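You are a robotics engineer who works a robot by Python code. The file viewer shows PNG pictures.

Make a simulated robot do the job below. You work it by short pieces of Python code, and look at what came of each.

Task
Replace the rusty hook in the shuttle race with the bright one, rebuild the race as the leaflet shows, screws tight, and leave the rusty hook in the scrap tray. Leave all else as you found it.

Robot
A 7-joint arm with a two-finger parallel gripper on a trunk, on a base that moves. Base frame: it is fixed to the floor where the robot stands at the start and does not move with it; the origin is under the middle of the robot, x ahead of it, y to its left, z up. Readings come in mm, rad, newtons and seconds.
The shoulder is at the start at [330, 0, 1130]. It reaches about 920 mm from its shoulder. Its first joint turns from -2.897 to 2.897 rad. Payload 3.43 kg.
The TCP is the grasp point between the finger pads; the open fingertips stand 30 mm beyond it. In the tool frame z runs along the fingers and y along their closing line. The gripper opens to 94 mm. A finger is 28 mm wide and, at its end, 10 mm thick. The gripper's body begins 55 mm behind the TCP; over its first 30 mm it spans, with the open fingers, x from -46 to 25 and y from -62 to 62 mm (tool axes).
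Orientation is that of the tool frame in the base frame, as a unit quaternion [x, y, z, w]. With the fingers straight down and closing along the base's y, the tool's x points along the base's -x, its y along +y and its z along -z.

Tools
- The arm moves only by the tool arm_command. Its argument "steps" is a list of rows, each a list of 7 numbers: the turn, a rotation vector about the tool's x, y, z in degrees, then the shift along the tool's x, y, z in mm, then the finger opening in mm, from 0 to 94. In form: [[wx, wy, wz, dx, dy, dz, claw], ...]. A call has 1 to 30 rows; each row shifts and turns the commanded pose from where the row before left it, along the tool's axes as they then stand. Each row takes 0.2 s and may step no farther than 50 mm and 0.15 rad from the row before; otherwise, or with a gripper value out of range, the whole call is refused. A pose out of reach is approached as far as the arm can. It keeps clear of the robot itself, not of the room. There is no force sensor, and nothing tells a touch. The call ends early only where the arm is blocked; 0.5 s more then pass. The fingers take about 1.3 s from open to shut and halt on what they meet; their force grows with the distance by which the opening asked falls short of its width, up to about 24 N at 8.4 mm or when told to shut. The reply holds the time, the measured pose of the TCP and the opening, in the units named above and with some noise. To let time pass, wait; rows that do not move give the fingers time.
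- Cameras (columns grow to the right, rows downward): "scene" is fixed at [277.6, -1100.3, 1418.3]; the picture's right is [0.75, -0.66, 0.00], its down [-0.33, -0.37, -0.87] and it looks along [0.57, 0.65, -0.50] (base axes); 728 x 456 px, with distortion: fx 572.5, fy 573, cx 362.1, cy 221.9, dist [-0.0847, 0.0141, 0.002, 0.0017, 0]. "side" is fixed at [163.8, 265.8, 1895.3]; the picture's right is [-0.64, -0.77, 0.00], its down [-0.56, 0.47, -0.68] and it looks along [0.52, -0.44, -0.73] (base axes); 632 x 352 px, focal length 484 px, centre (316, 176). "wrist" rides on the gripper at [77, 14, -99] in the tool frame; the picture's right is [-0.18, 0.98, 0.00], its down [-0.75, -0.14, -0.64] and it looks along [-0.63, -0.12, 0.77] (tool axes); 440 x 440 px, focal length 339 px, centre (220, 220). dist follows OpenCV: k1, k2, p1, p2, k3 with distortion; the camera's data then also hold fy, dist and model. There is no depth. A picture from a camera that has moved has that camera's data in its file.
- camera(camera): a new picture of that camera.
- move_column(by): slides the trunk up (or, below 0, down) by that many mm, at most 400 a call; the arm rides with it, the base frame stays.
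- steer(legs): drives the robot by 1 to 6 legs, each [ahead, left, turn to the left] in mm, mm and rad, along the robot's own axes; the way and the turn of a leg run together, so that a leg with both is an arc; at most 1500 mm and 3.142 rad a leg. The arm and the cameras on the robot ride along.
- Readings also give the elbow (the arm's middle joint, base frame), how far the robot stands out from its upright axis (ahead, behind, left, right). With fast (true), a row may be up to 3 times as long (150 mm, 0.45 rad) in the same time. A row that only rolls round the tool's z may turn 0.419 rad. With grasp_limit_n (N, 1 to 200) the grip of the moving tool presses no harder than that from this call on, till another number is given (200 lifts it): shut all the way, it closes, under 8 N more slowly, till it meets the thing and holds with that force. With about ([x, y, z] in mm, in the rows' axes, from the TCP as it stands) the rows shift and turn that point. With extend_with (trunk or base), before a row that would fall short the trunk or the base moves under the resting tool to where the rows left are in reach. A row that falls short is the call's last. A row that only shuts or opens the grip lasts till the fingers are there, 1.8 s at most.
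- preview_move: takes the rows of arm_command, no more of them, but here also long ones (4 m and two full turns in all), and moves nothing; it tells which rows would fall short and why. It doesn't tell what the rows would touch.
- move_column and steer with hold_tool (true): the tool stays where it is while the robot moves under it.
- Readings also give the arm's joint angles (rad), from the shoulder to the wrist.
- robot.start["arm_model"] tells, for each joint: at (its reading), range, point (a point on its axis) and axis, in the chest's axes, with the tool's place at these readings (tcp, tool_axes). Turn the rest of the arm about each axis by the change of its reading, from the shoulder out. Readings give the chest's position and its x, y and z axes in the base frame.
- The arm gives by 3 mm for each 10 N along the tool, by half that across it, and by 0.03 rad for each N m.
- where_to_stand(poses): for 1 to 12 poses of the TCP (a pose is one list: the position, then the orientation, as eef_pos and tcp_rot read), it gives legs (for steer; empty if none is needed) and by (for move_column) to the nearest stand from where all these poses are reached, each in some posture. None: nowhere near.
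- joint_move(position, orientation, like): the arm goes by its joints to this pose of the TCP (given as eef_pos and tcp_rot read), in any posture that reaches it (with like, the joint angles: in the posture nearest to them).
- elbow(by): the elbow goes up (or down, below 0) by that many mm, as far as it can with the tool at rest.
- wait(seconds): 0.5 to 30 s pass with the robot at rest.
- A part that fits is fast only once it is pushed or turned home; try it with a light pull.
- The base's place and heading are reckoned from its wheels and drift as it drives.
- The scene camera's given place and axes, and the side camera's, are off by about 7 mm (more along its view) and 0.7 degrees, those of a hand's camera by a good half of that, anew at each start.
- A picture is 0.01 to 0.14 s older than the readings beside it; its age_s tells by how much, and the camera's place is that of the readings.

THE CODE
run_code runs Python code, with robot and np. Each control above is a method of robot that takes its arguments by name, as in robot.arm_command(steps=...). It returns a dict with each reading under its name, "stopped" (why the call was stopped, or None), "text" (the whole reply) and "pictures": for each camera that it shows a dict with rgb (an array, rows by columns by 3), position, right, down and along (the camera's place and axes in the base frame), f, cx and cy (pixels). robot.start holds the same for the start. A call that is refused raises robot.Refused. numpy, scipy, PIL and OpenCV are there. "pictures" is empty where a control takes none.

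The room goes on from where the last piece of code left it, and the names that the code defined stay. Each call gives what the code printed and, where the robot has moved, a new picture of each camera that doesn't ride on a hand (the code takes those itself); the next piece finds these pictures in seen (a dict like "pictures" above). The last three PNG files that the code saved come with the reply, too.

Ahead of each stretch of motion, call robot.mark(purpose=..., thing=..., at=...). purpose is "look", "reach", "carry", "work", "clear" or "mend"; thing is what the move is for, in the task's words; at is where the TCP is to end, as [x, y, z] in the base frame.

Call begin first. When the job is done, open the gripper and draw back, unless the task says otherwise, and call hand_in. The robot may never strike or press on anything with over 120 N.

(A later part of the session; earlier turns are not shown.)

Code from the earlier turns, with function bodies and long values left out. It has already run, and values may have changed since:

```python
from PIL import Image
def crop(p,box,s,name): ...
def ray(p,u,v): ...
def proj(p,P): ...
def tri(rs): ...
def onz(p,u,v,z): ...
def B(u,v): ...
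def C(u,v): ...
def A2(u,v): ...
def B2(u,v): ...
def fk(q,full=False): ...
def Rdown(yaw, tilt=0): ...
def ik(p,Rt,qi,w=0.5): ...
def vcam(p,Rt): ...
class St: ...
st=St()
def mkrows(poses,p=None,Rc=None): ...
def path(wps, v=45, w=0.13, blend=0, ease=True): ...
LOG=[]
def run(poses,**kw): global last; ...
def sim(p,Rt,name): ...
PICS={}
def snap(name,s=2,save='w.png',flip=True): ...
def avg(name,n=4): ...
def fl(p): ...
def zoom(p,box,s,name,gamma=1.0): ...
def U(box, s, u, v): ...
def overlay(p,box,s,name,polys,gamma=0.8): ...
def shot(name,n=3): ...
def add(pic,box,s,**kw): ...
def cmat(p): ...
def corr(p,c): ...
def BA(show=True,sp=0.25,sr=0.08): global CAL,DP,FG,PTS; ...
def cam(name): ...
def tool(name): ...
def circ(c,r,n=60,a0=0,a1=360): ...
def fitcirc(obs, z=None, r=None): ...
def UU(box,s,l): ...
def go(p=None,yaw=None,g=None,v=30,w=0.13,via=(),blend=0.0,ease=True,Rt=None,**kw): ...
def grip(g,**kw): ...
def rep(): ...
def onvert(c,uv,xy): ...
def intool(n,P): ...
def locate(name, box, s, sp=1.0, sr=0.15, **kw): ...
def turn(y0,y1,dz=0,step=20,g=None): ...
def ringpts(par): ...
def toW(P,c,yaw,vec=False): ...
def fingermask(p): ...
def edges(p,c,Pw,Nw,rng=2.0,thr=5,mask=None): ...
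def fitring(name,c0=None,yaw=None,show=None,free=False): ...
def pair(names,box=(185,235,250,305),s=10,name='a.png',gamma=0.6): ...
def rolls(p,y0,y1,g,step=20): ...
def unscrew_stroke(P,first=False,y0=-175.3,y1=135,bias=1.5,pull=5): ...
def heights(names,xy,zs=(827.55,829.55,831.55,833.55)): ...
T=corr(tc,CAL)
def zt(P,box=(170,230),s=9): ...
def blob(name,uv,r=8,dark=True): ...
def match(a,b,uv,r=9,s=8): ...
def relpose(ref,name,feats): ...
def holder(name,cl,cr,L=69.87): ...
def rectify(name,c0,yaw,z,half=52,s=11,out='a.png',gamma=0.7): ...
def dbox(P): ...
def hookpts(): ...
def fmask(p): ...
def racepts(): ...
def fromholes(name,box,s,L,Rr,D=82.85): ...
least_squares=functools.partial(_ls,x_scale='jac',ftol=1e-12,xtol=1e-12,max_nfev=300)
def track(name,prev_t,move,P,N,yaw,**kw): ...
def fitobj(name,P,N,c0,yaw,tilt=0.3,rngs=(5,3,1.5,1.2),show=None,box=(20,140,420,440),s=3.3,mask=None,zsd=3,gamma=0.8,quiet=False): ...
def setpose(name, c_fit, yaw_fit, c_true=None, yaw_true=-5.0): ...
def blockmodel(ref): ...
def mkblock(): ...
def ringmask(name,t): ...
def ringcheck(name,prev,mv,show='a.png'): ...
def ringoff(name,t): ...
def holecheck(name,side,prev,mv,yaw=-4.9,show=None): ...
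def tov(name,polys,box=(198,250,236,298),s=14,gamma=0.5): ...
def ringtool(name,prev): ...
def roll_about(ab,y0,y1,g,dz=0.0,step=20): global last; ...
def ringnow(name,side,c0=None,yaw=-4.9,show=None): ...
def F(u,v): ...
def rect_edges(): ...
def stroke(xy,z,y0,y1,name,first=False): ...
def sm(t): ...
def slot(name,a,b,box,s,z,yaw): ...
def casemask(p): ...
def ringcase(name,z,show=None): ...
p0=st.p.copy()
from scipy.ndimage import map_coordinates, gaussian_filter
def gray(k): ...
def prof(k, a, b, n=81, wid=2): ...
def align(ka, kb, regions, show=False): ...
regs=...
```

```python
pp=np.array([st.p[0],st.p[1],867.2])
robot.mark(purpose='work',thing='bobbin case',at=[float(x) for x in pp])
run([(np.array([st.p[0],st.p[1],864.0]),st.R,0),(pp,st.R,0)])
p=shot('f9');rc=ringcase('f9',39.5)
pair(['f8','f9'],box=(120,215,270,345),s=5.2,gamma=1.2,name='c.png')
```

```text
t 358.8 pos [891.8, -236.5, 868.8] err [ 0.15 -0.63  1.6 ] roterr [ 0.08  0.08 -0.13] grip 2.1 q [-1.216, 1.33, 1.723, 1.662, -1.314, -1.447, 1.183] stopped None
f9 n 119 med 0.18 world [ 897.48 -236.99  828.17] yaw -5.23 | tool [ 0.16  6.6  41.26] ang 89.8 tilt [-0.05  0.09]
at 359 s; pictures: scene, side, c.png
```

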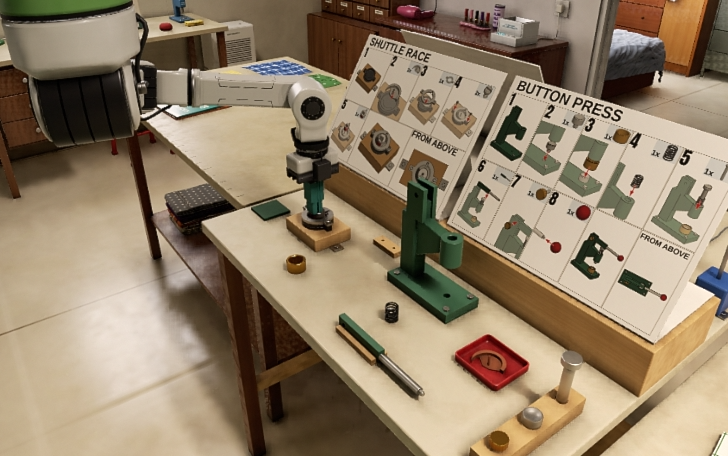

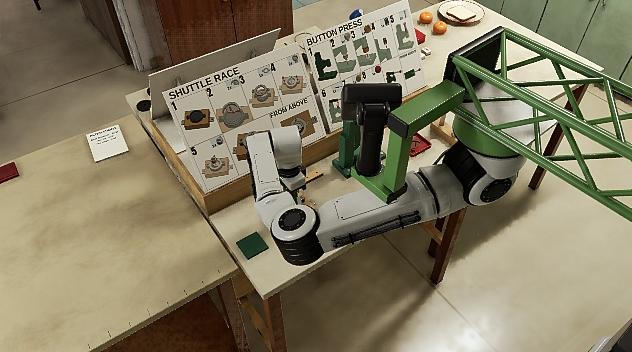

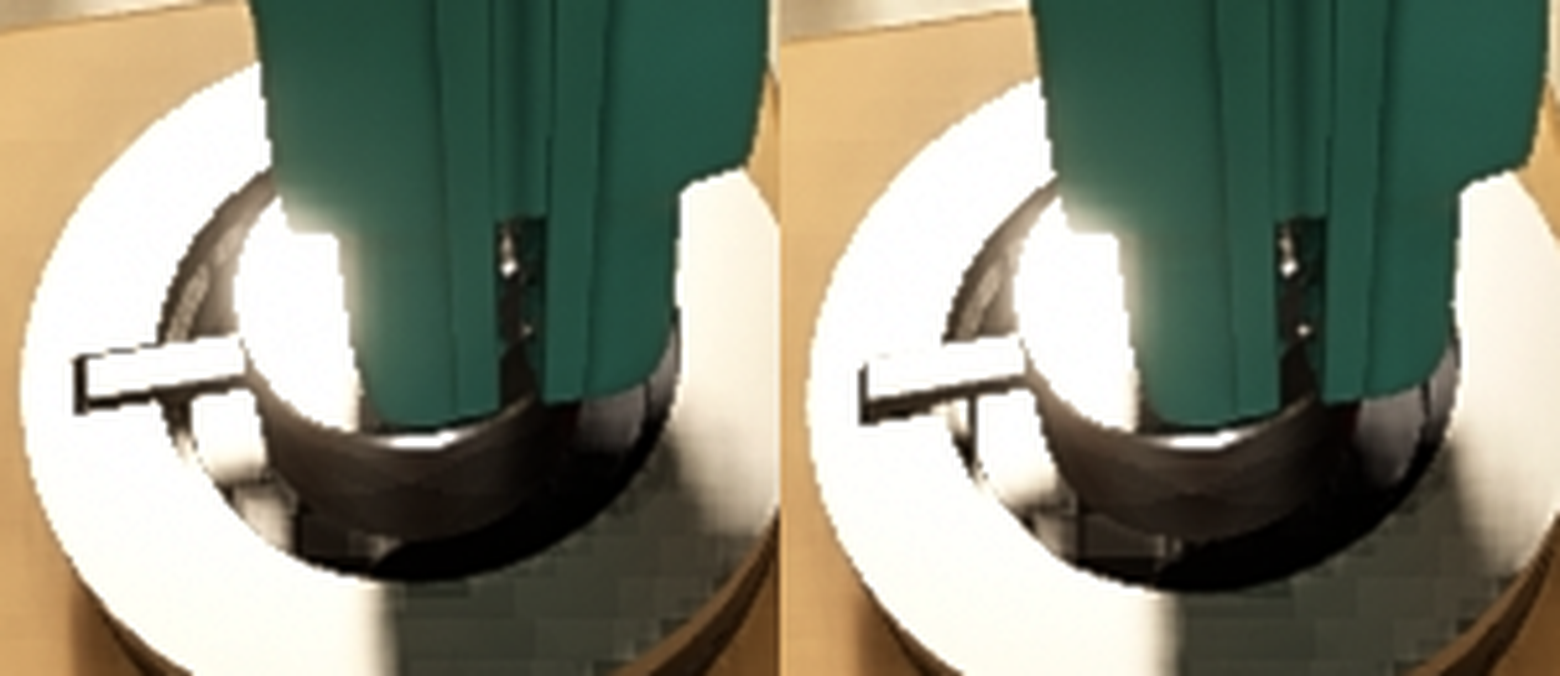

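```python
for i,(pp_,RR,l) in enumerate(LOG[:16]):
    print(i,pp_.round(1),l['time_s'],l['eef_pos'],l['gripper_width'],l['stopped'])
for k in ('leaf','leaf2'):
    print(k,PICS[k]['rgb'].shape)
Image.fromarray(fl(PICS['leaf'])).resize((1320,1320),Image.LANCZOS).save('a.png')
Image.fromarray(fl(PICS['leaf2'])).resize((1320,1320),Image.LANCZOS).save('b.png')
```

```text
0 [ 935. -278. 1088.] 7.2 [834.9, -470.5, 1088.4] 94.0 stopped in row 12: the arm was blocked; the commanded pose is now the measured one
1 [ 915. -245. 1045.] 10.2 [915.2, -246.0, 1046.0] 94.0 None
2 [ 893. -250.  935.] 12.2 [893.3, -249.9, 936.8] 94.0 None
3 [ 895. -235.  902.] 15.3 [895.9, -235.3, 904.3] 29.9 None
4 [ 889.9 -237.8  865.2] 19.1 [889.5, -238.6, 867.3] 13.6 None
5 [ 890.7 -237.2  864.9] 20.4 [890.4, -236.9, 866.5] 1.7 None
6 [ 890.7 -237.2  899.9] 22.1 [890.6, -238.5, 899.7] 1.7 None
7 [ 790.  -122.   826.5] 24.4 [791.0, -120.5, 828.9] 1.7 None
8 [ 790.  -122.   826.5] 25.2 [791.4, -120.2, 828.8] 14.0 None
9 [ 901.1 -196.3  872. ] 28.0 [902.2, -196.1, 874.0] 19.1 None
10 [ 900.6 -196.8  856.8] 29.1 [901.3, -197.1, 858.7] 14.6 None
11 [ 900.6 -196.8  856.8] 29.9 [901.3, -196.7, 858.7] 7.9 None
12 [ 900.6 -196.8  856.8] 33.8 [900.9, -197.2, 859.3] 7.9 None
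13 [ 900.6 -196.8  860.3] 34.3 [901.0, -197.2, 859.2] 7.9 None
14 [ 900.6 -196.8  857.6] 35.2 [900.6, -196.6, 859.2] 15.1 None
15 [ 900.6 -196.8  857.6] 38.9 [900.5, -197.2, 859.1] 15.0 None
leaf (440, 440, 3)
leaf2 (440, 440, 3)
at 359 s; pictures: a.png, b.png
```

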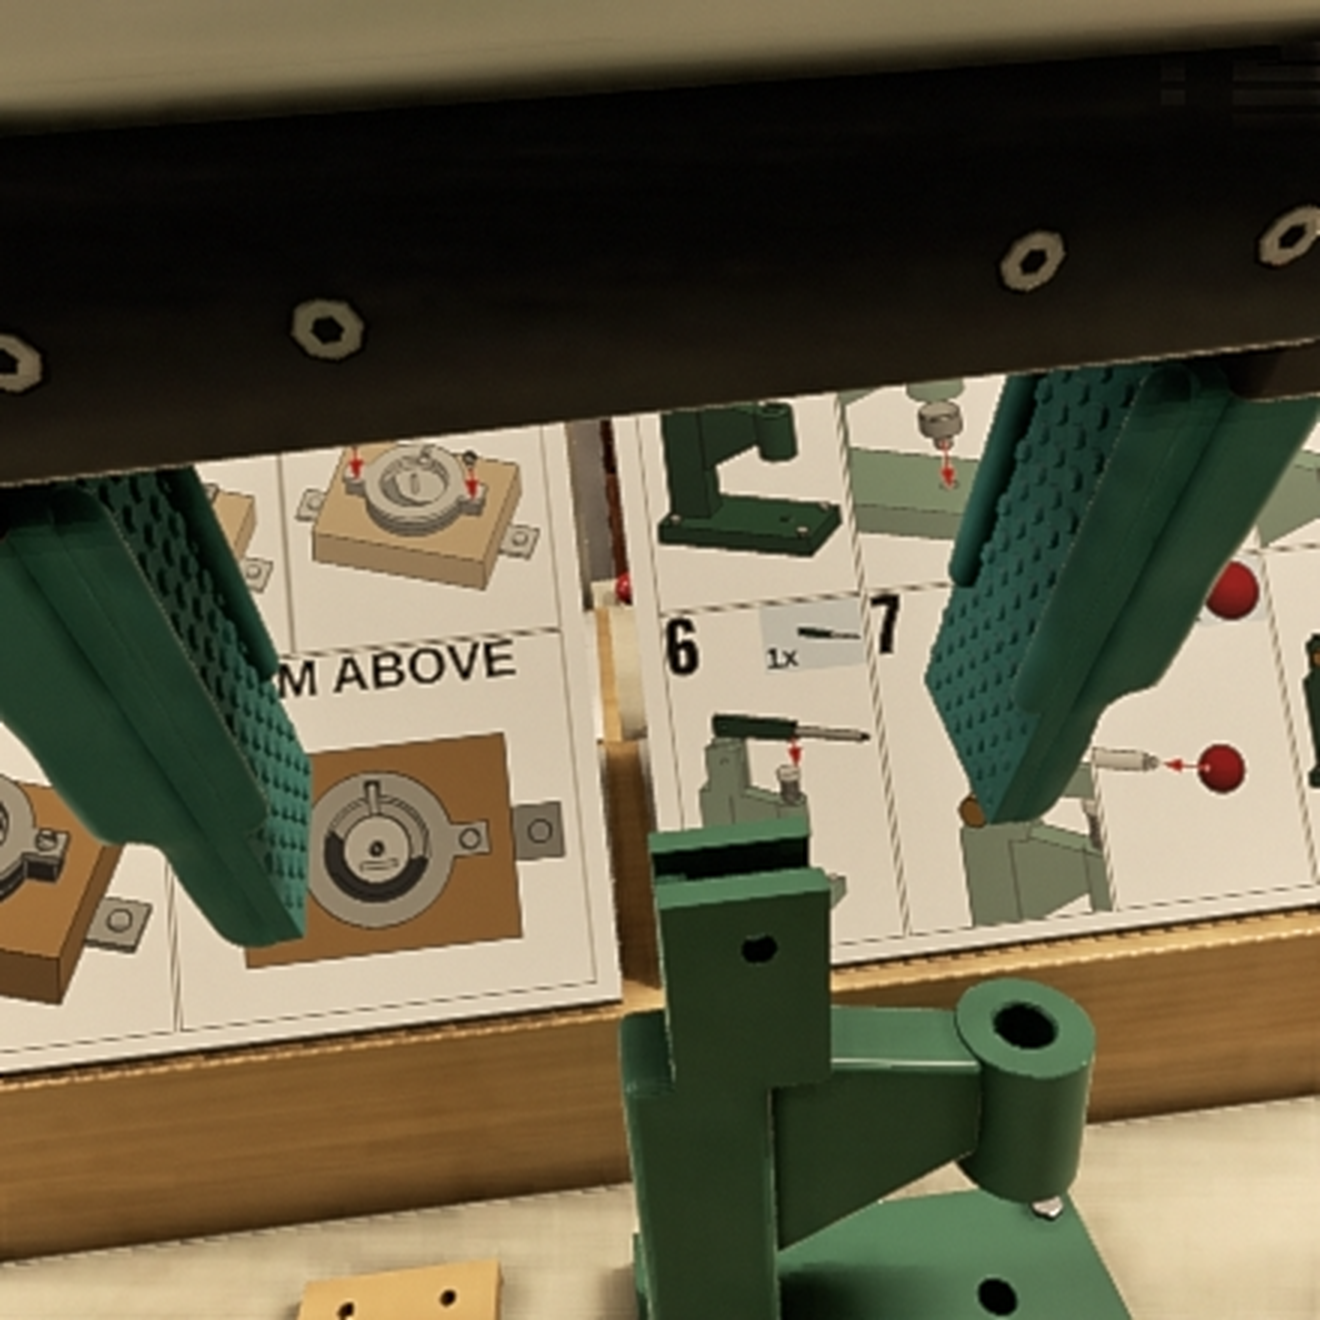

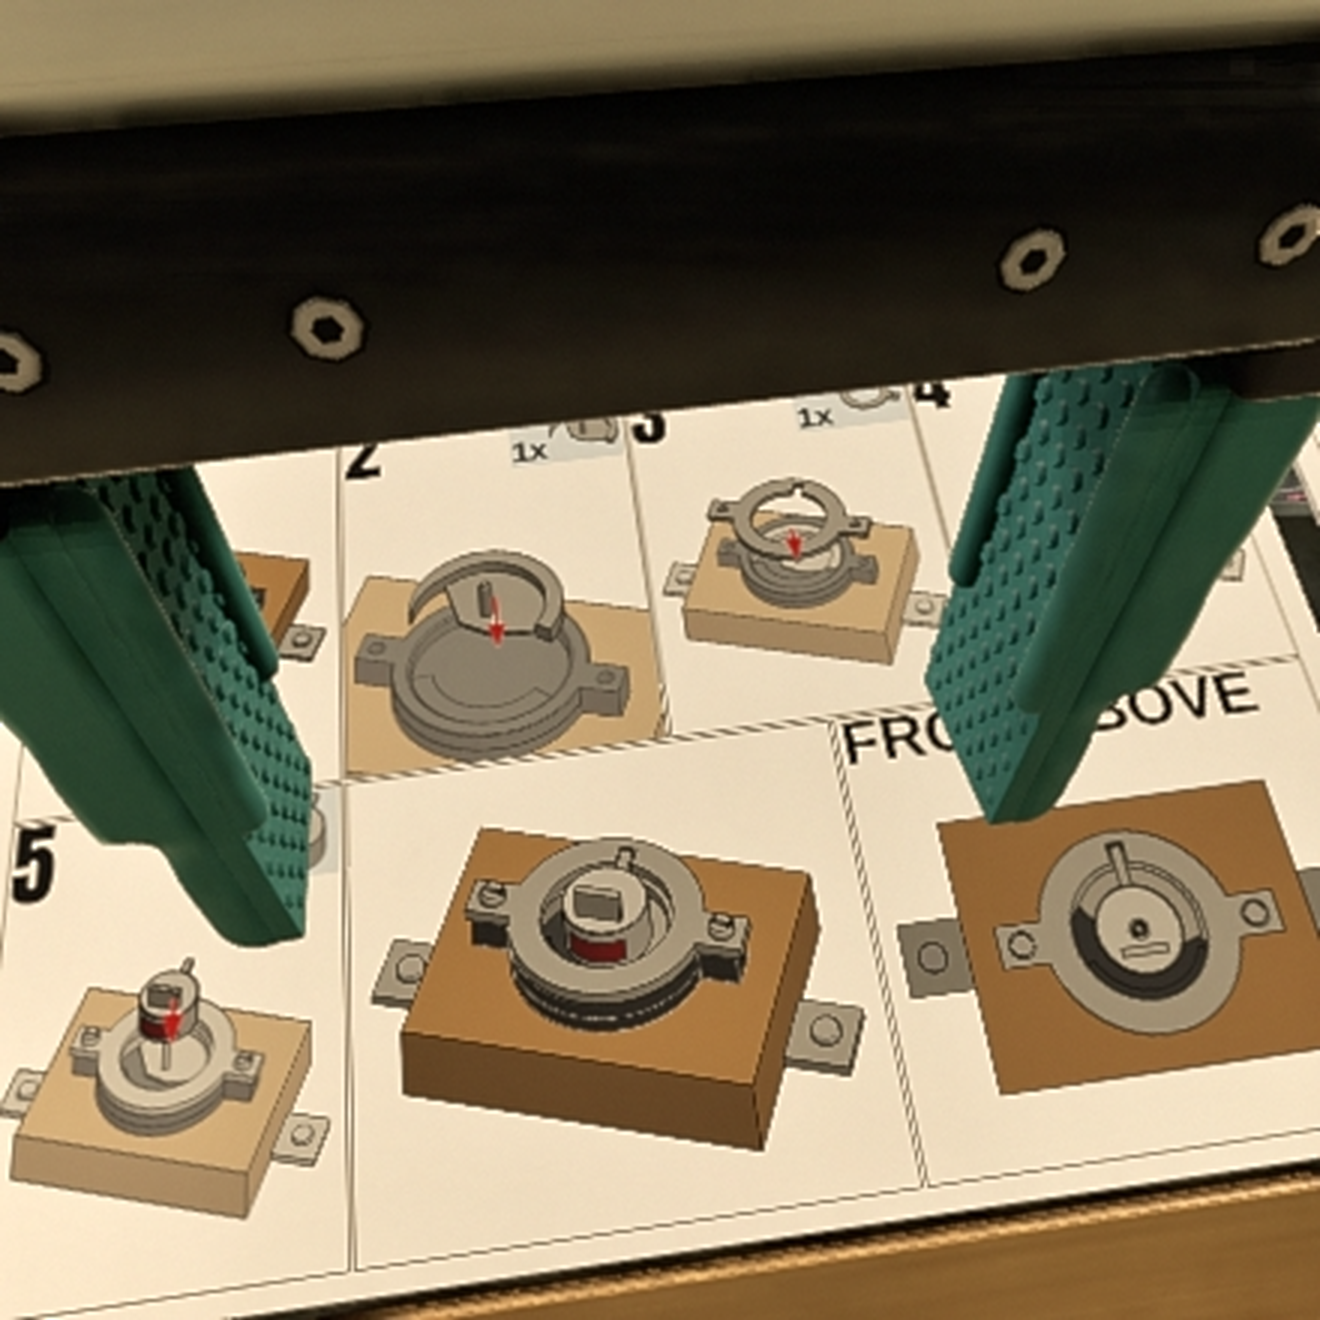

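```python
xy=st.p[:2].copy()
robot.mark(purpose='mend',thing='bobbin case',at=[float(xy[0]),float(xy[1]),867.8])
run([(np.r_[xy,865.0],st.R,0),(np.r_[xy,865.0],st.R,8),(np.r_[xy,867.9],st.R,8)])
shot('f10');rc=ringcase('f10',42)
grip(0)
shot('f11');rc=ringcase('f11',42)
pair(['r3','f10','f11'],box=(130,225,260,335),s=4.1,gamma=1.4,name='c.png')
```

```text
t 360.1 pos [891.9, -236.6, 871.5] err [ 0.25 -0.73  3.6 ] roterr [ 0.08  0.08 -0.13] grip 7.7 q [-1.216, 1.33, 1.721, 1.662, -1.316, -1.449, 1.185] stopped None
f10 n 111 med 0.11 world [ 898.8  -236.72  828.49] yaw -5.14 | tool [ 0.06  6.24 42.72] ang 89.79 tilt [0.02 0.13]
t 360.9 pos [891.3, -236.4, 868.6] err [-0.35 -0.53  0.7 ] roterr [ 0.08  0.08 -0.13] grip 2.2 q [-1.216, 1.33, 1.721, 1.663, -1.316, -1.449, 1.182] stopped None
f11 n 119 med 0.11 world [ 897.73 -236.62  828.23] yaw -5.3 | tool [ 0.75  6.74 42.11] ang 89.89 tilt [0.04 0.12]
at 361 s; pictures: scene, side, c.png
```

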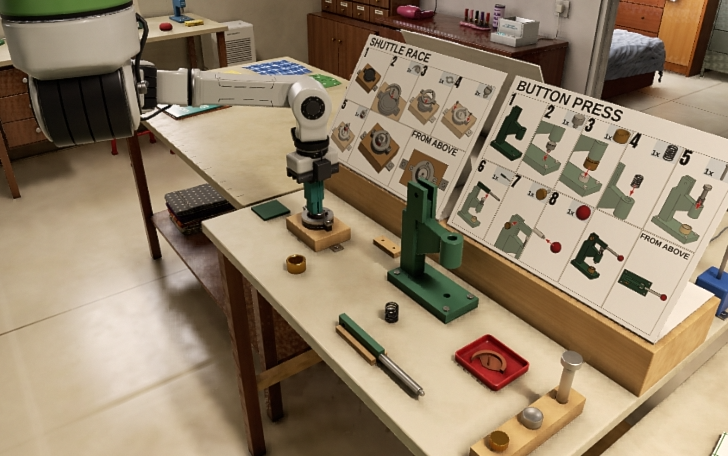

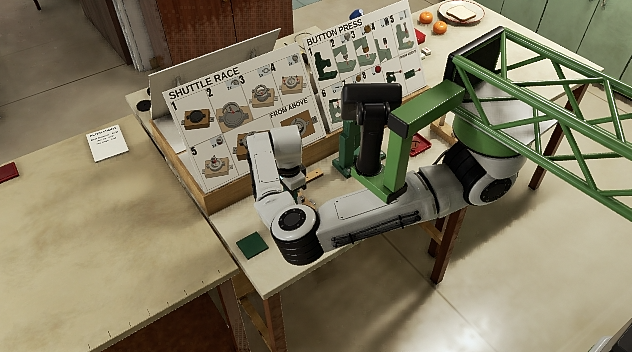

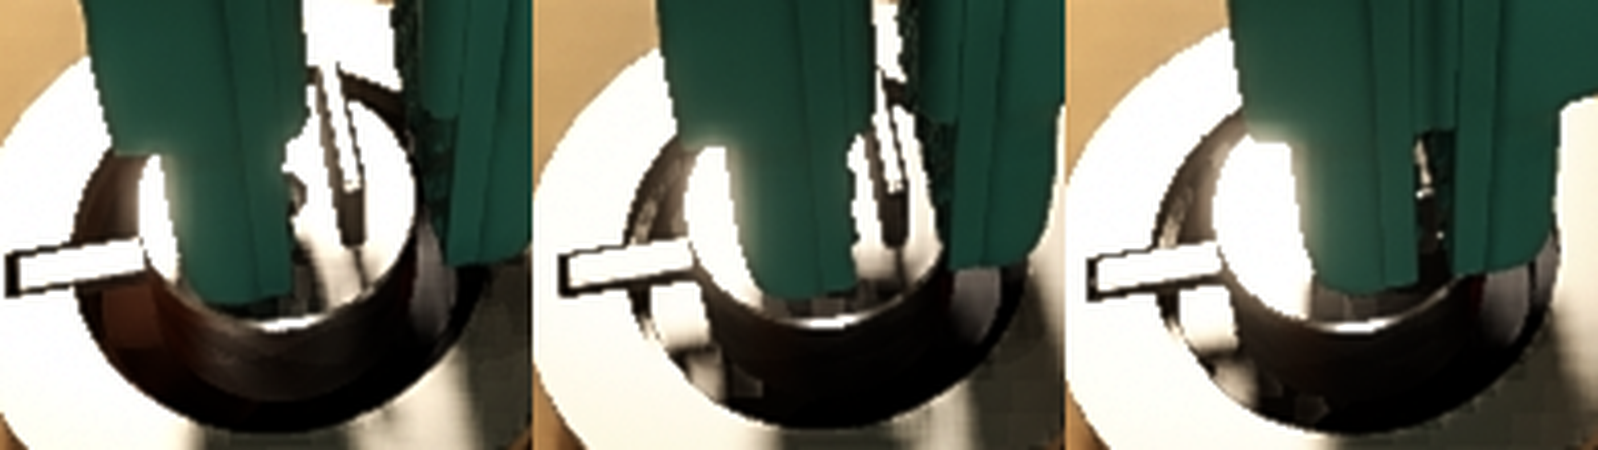

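```python
robot.mark(purpose='work',thing='bobbin case',at=[float(xy[0]),float(xy[1]),861.0])
run([(np.r_[xy,865.5],st.R,0),(np.r_[xy,863.0],st.R,0),(np.r_[xy,861.0],st.R,0),(np.r_[xy,861.0],st.R,0)])
shot('f12');rc=ringcase('f12',41.5)
pair(['case_in','f11','f12'],box=(130,225,260,335),s=4.1,gamma=1.4,name='c.png')
```

```text
t 361.8 pos [891.3, -236.4, 868.6] err [-0.35 -0.53  7.6 ] roterr [-0.01 -0.16 -0.13] grip 2.2 q [-1.218, 1.328, 1.721, 1.663, -1.312, -1.447, 1.183] stopped None
f12 n 118 med 0.19 world [ 899.6  -237.11  828.4 ] yaw -5.27 | tool [ 0.77  6.7  42.06] ang 89.81 tilt [ 0.06 -0.04]
at 362 s; pictures: scene, side, c.png
```

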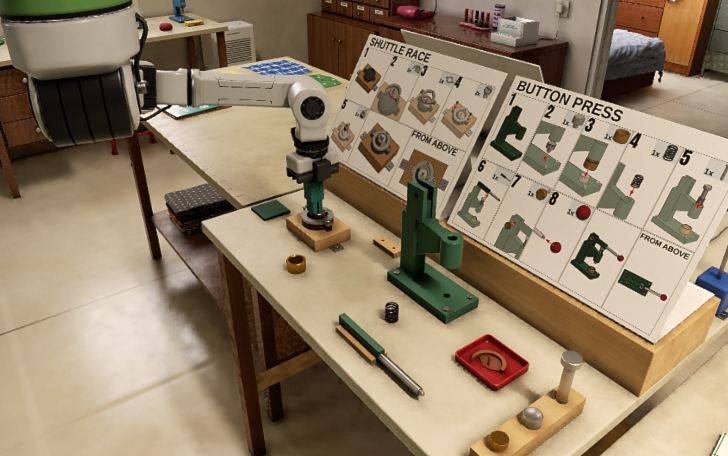

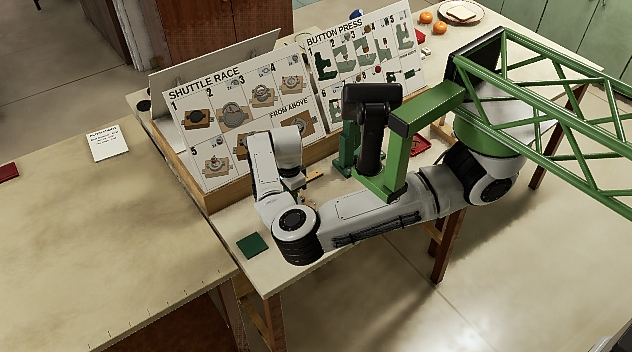

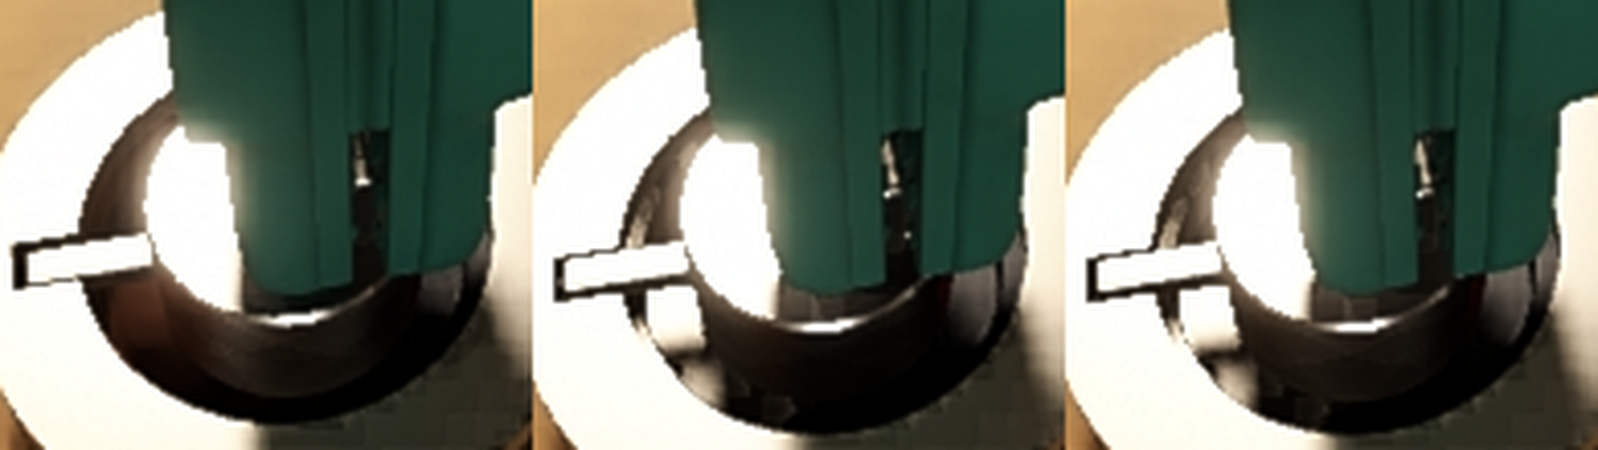

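```python
robot.mark(purpose='work',thing='bobbin case',at=[float(xy[0]),float(xy[1]),869.3])
run([(np.r_[xy,865.0],st.R,0),(np.r_[xy,868.0],st.R,0),(np.r_[xy,869.3],st.R,0)])
shot('f13');rc=ringcase('f13',42.5)
pair(['f12','f13'],box=(120,215,270,345),s=5.2,gamma=1.2,name='c.png')
```

```text
t 362.7 pos [890.5, -237.5, 870.9] err [-1.15 -1.63  1.6 ] roterr [-0.08  0.08 -0.05] grip 2.2 q [-1.218, 1.33, 1.717, 1.665, -1.316, -1.454, 1.183] stopped None
f13 n 119 med 0.12 world [ 898.22 -236.91  827.74] yaw -5.12 | tool [ 0.05  6.99 43.72] ang 89.71 tilt [-0.02  0.08]
at 363 s; pictures: scene, side, c.png
```

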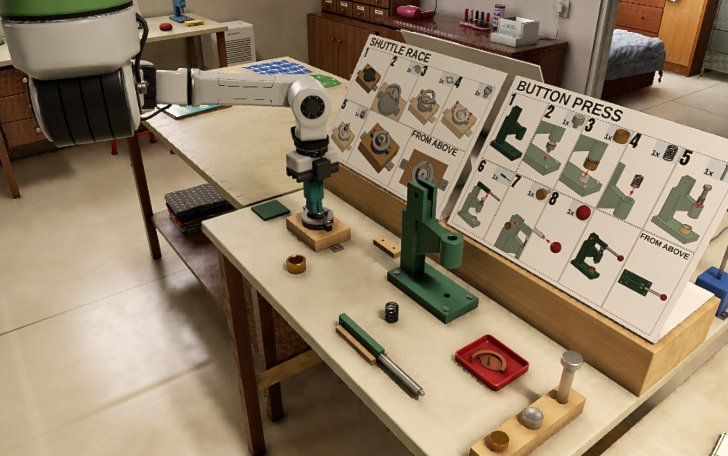

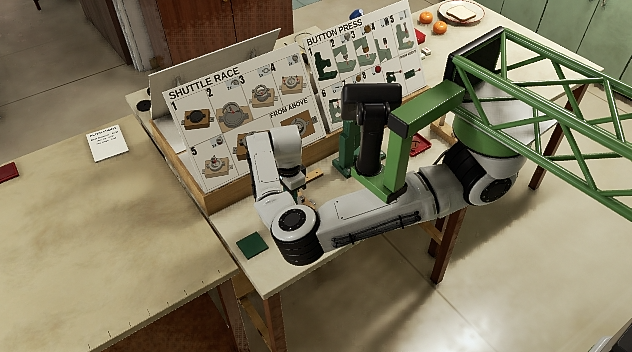

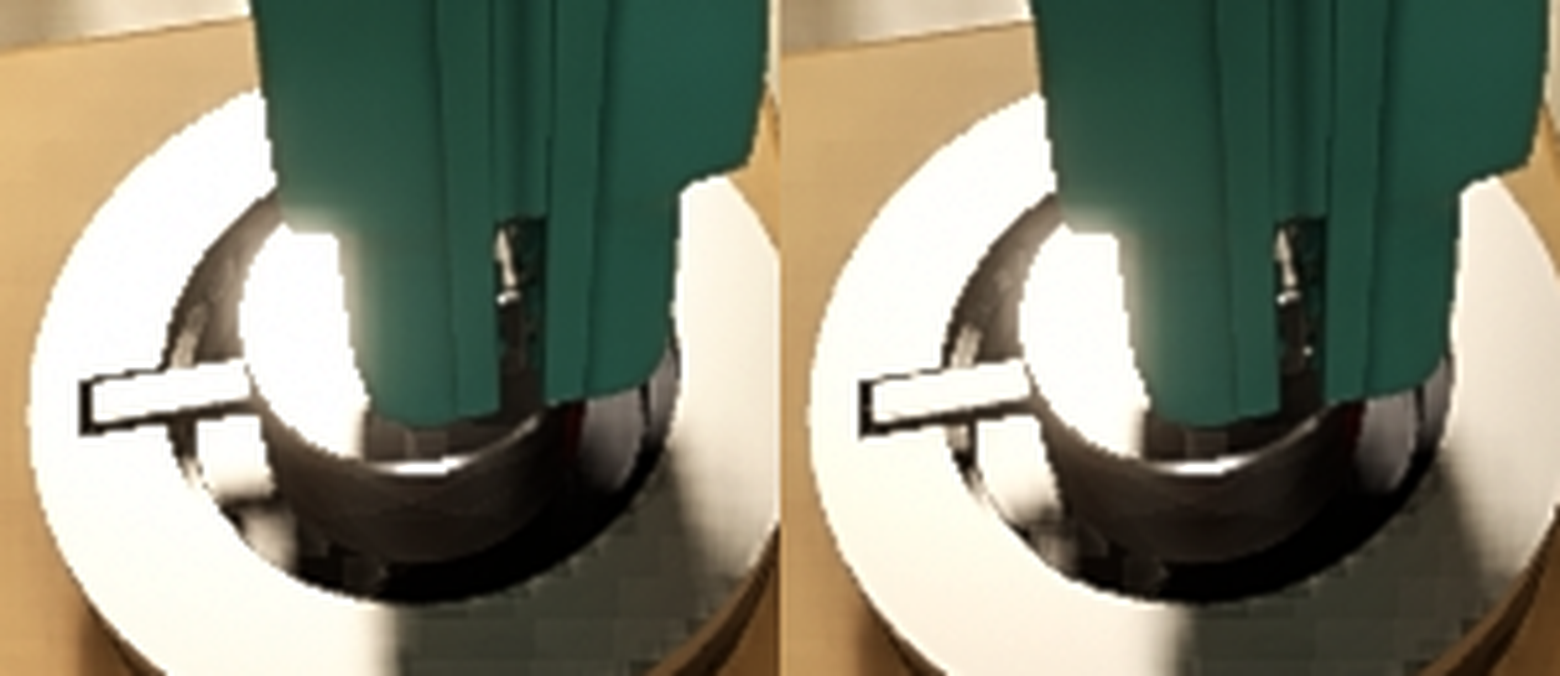

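```python
robot.mark(purpose='mend',thing='bobbin case',at=[float(xy[0]),float(xy[1]),889.0])
run([(np.r_[xy,z],st.R,0) for z in (873,881,891,898,898,893,889)])
shot('f14');rc=ringcase('f14',63,show='a.png')
pair(['f13','f14'],box=(120,215,270,345),s=5.2,gamma=1.2,name='c.png')
```

```text
t 364.4 pos [891.7, -236.9, 891.8] err [ 0.05 -1.03  2.8 ] roterr [ 0.    0.   -0.13] grip 2.2 q [-1.22, 1.356, 1.696, 1.681, -1.342, -1.473, 1.176] stopped None
f14 n 116 med 0.18 world [ 898.97 -236.82  827.32] yaw -5.01 | tool [-0.14  6.4  64.18] ang 89.59 tilt [0.01 0.07]
at 364 s; pictures: scene, side, a.png, c.png
```

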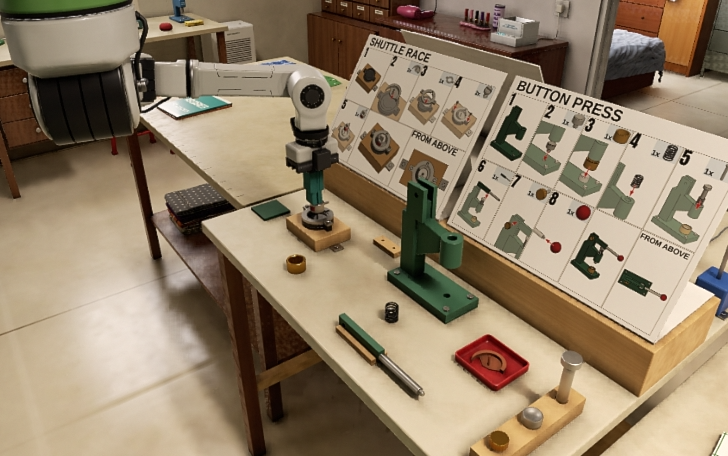

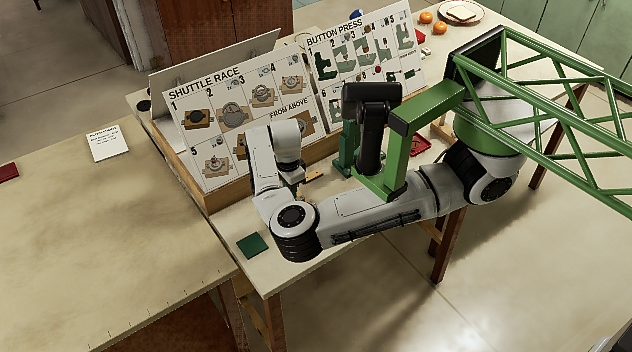

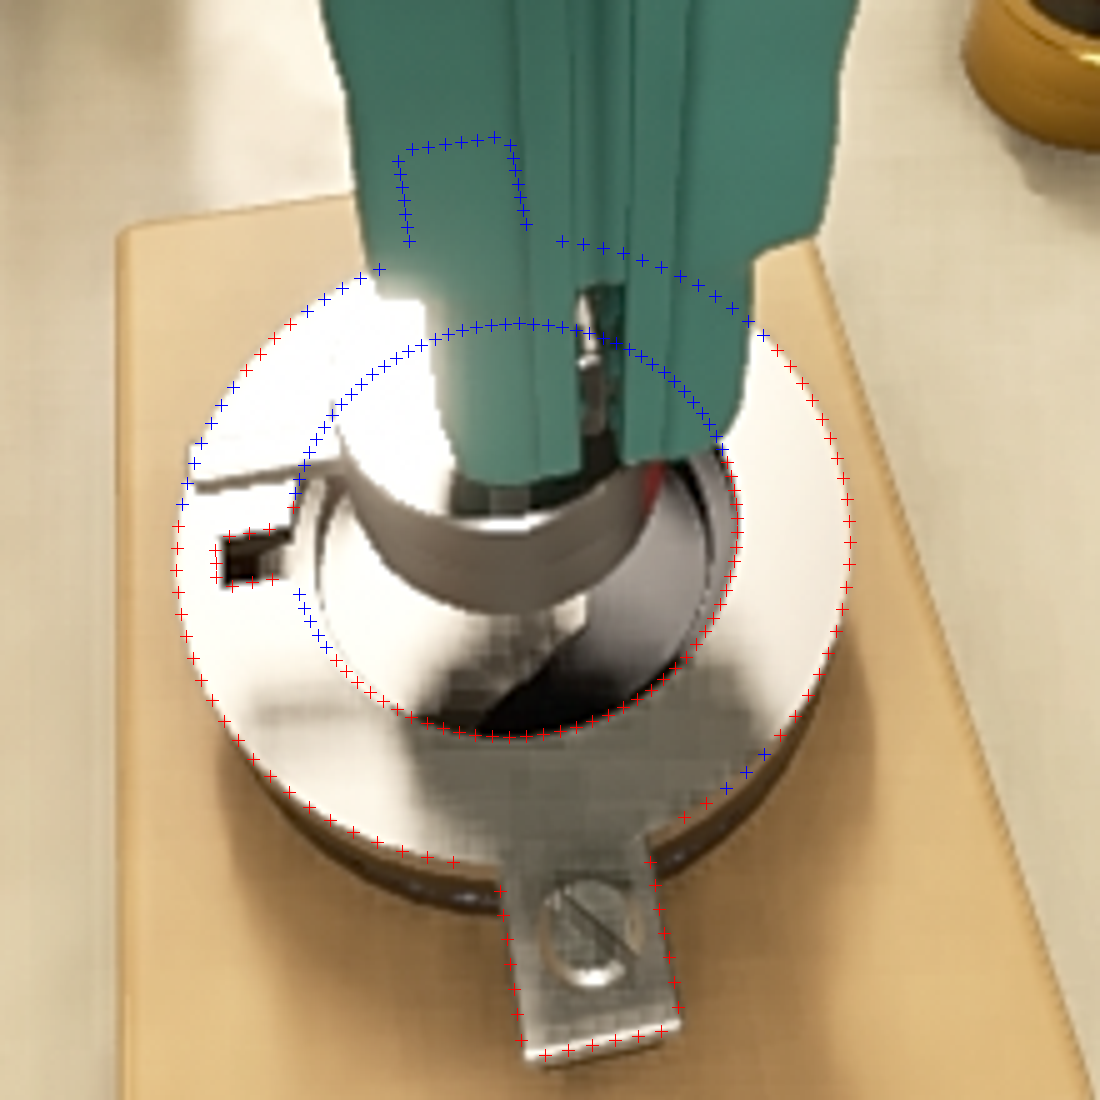

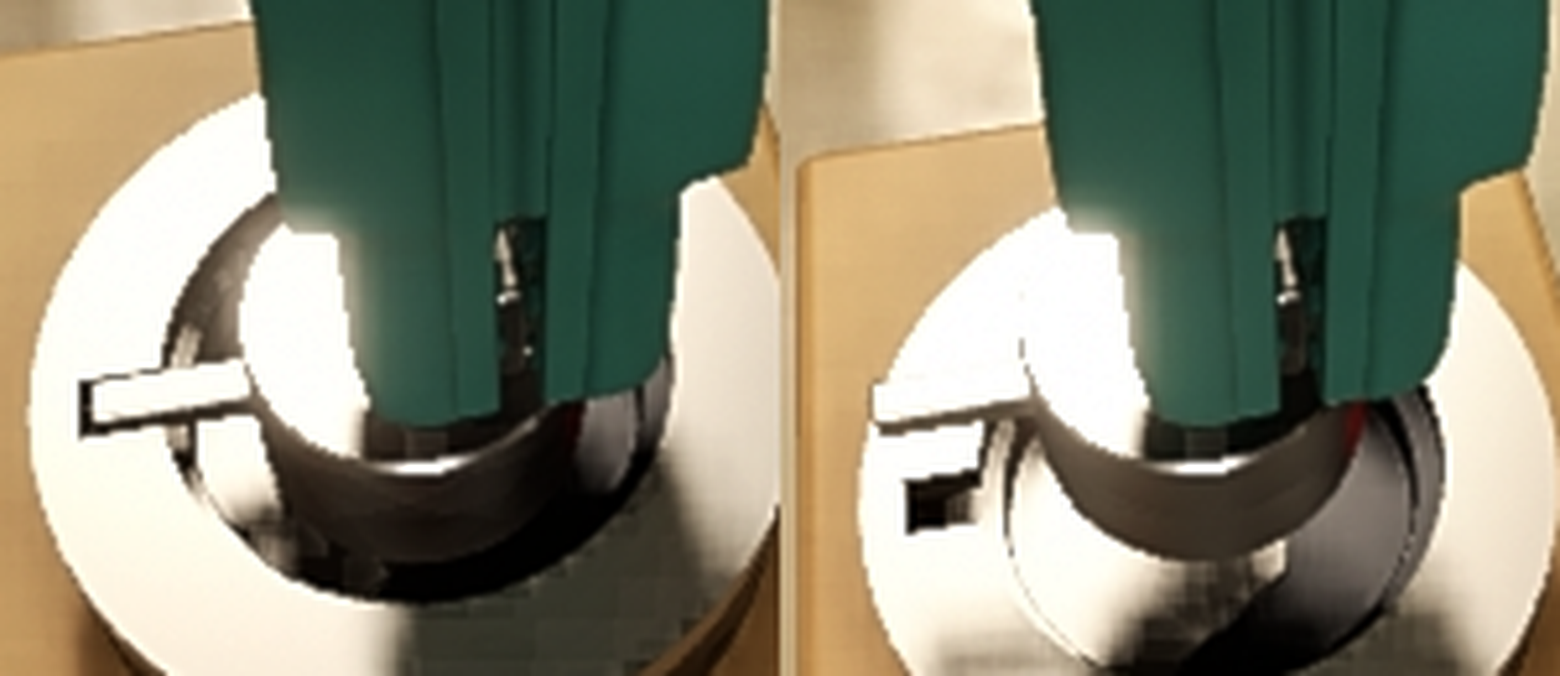

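```python
xy=(st.p+st.R.apply([-0.35,-0.25,0]))[:2]
robot.mark(purpose='carry',thing='bobbin case',at=[float(xy[0]),float(xy[1]),867.8])
run([(np.r_[xy,z],st.R,0) for z in (887.5,884.5,880.5,875.5,871)])
shot('f15');rc=ringcase('f15',45.5)
pair(['f13','f15'],box=(120,215,270,345),s=5.2,gamma=1.2,name='c.png')
```

```text
t 365.8 pos [891.9, -237.0, 874.0] err [ 0.53 -0.81  3.  ] roterr [ 0.    0.   -0.13] grip 2.2 q [-1.216, 1.33, 1.716, 1.665, -1.316, -1.456, 1.182] stopped None
f15 n 115 med 0.15 world [ 898.18 -235.51  828.06] yaw -5.27 | tool [ 0.73  6.68 46.38] ang 89.88 tilt [0.03 0.2 ]
at 366 s; pictures: scene, side, c.png
```

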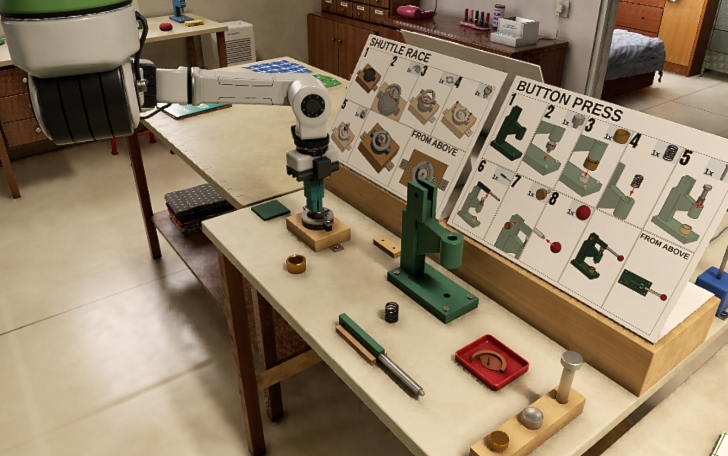

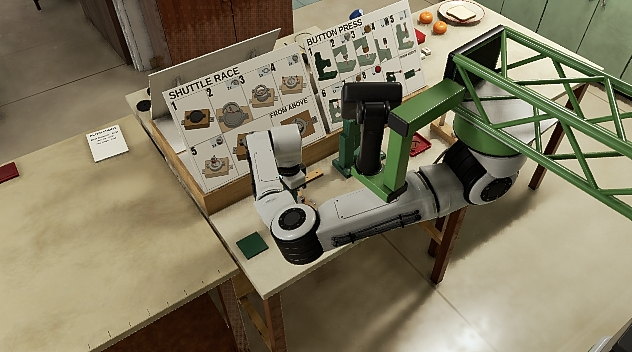

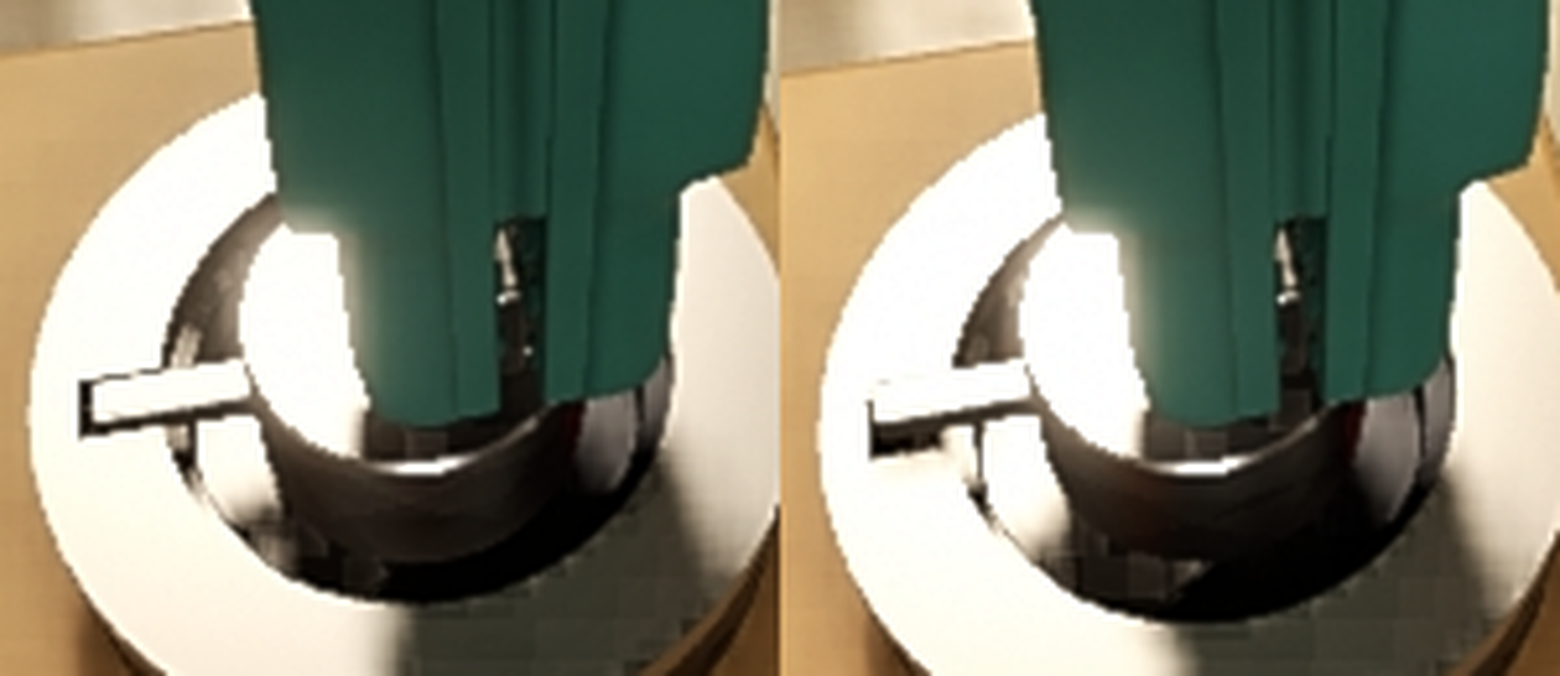

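```python
xy=(st.p+st.R.apply([0.2,0,0]))[:2]
robot.mark(purpose='work',thing='bobbin case',at=[float(xy[0]),float(xy[1]),858.3])
run([(np.r_[xy,z],st.R,0) for z in (868.5,865.5,862,858.3,858.3)])
shot('f16');rc=ringcase('f16',42)
pair(['f12','f16'],box=(120,215,270,345),s=5.2,gamma=1.2,name='c.png')
```

```text
t 366.9 pos [890.9, -237.9, 870.4] err [-0.48 -1.9  12.1 ] roterr [ 0.15 -0.17  0.03] grip 2.2 q [-1.218, 1.319, 1.721, 1.66, -1.306, -1.449, 1.185] stopped None
f16 n 119 med 0.11 world [ 898.13 -237.45  828.52] yaw -5.03 | tool [ 0.43  6.55 42.  ] ang 89.72 tilt [-0.11 -0.06]
at 367 s; pictures: scene, side, c.png
```

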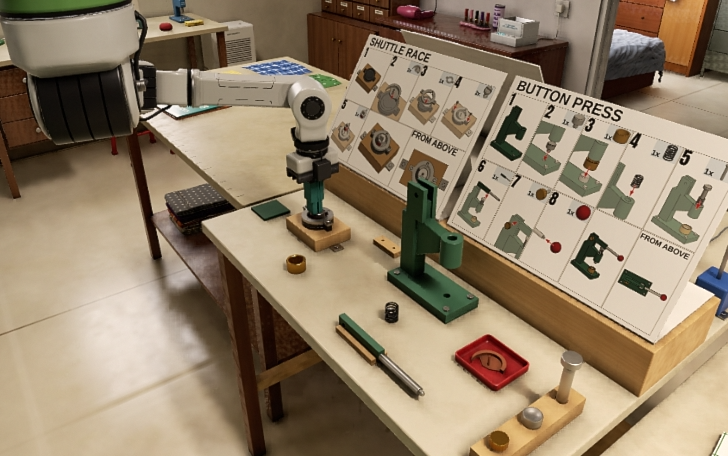

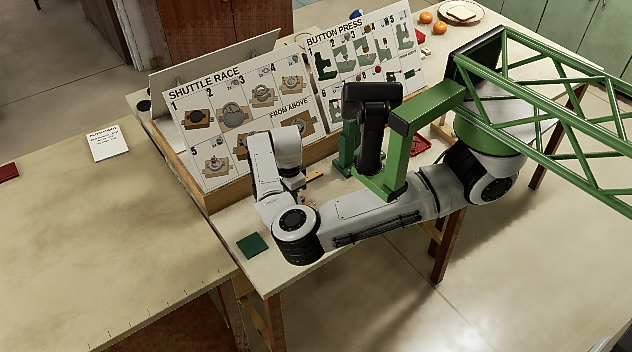

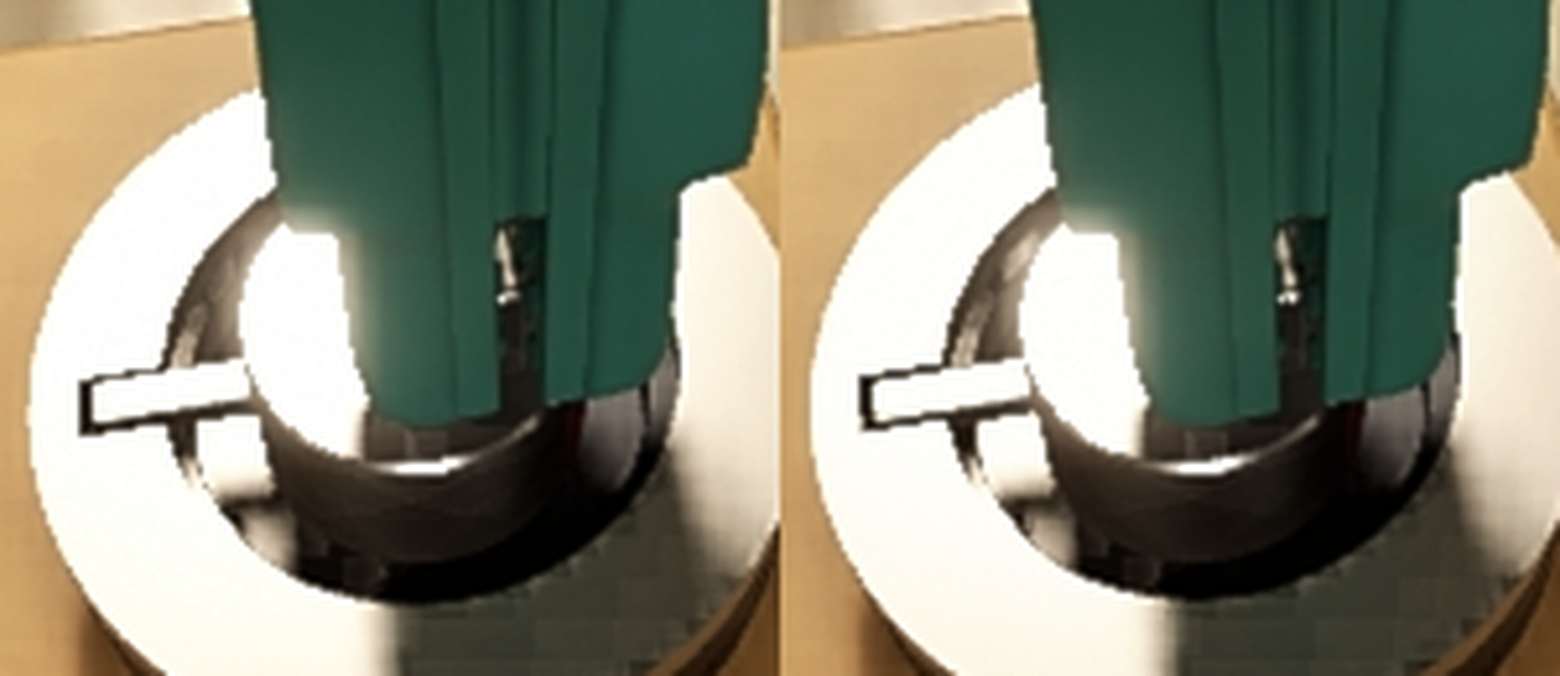

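```python
robot.mark(purpose='work',thing='bobbin case',at=[float(xy[0]),float(xy[1]),868.6])
run([(np.r_[xy,z],st.R,0) for z in (863,867,868.6)])
shot('f17');rc=ringcase('f17',42.5)
```

```text
t 367.8 pos [891.9, -237.9, 870.3] err [ 0.52 -1.9   1.7 ] roterr [-0.08  0.08 -0.13] grip 2.2 q [-1.215, 1.337, 1.73, 1.662, -1.323, -1.44, 1.182] stopped None
f17 n 120 med 0.1 world [ 898.48 -236.94  827.3 ] yaw -5.22 | tool [ 0.77  6.64 43.39] ang 89.77 tilt [-0.09  0.24]
at 368 s; pictures: scene, side
```

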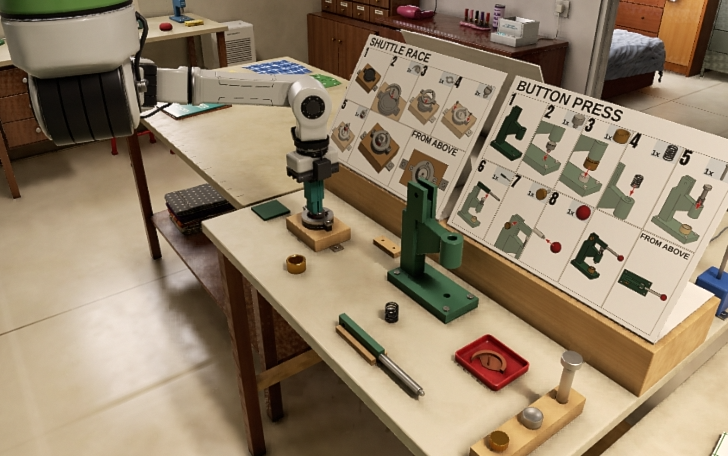

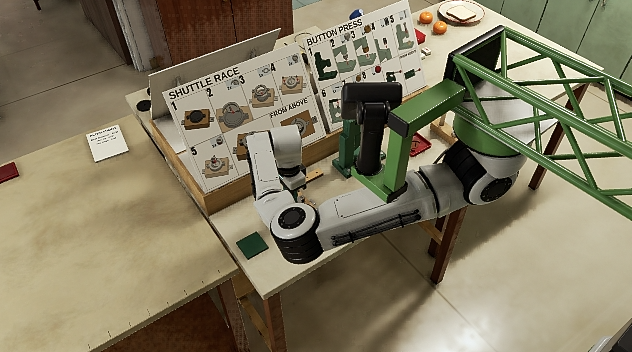

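```python
robot.mark(purpose='mend',thing='bobbin case',at=[float(xy[0]),float(xy[1]),889.0])
run([(np.r_[xy,z],st.R,0) for z in (873,881,891,898,897,893,889)])
shot('f18');rc=ringcase('f18',64)
```

```text
t 369.6 pos [890.6, -238.5, 890.4] err [-0.78 -2.5   1.4 ] roterr [-0.08  0.08 -0.13] grip 2.2 q [-1.218, 1.358, 1.7, 1.684, -1.344, -1.471, 1.171] stopped None
f18 n 121 med 0.12 world [ 898.34 -236.09  827.65] yaw -5.07 | tool [ 1.36  6.64 63.69] ang 89.72 tilt [-0.04  0.17]
at 370 s; pictures: scene, side
```

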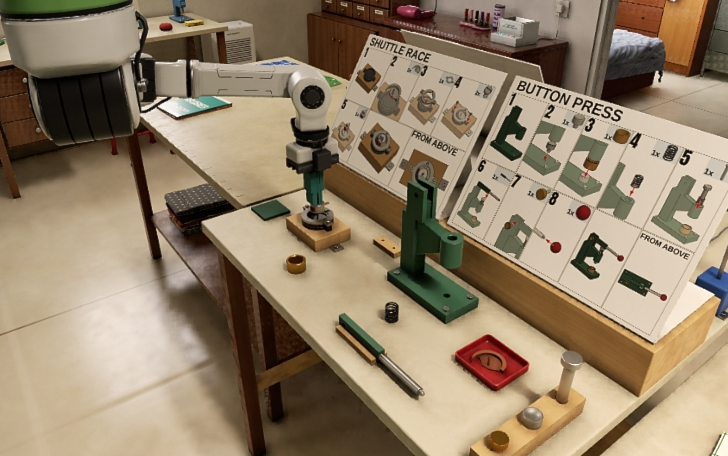

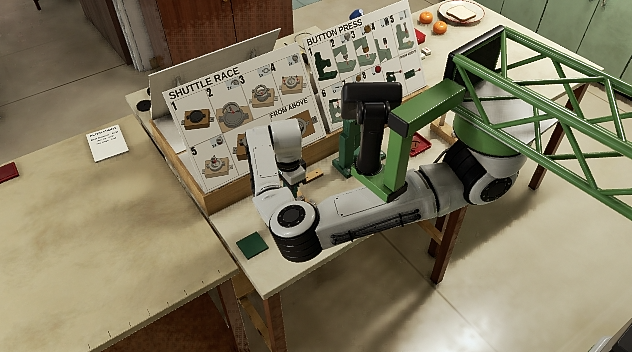

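```python
xy=(st.p+st.R.apply([0.55,-0.05,0]))[:2]
robot.mark(purpose='carry',thing='bobbin case',at=[float(xy[0]),float(xy[1]),866.8])
run([(np.r_[xy,z],st.R,0) for z in (887.8,885,881,875.5,870.5,866.8)])
shot('f19');rc=ringcase('f19',42.3)
pair(['f16','f19'],box=(120,215,270,345),s=5.2,gamma=1.2,name='c.png')
```

```text
t 371.1 pos [891.8, -236.5, 869.1] err [ 0.41 -1.06  2.3 ] roterr [-0.08  0.08 -0.13] grip 2.2 q [-1.218, 1.325, 1.723, 1.662, -1.311, -1.449, 1.185] stopped None
f19 n 118 med 0.11 world [ 898.2  -236.23  827.44] yaw -5.36 | tool [-0.04  7.14 42.03] ang 89.82 tilt [-0.08  0.08]
at 371 s; pictures: scene, side, c.png
```

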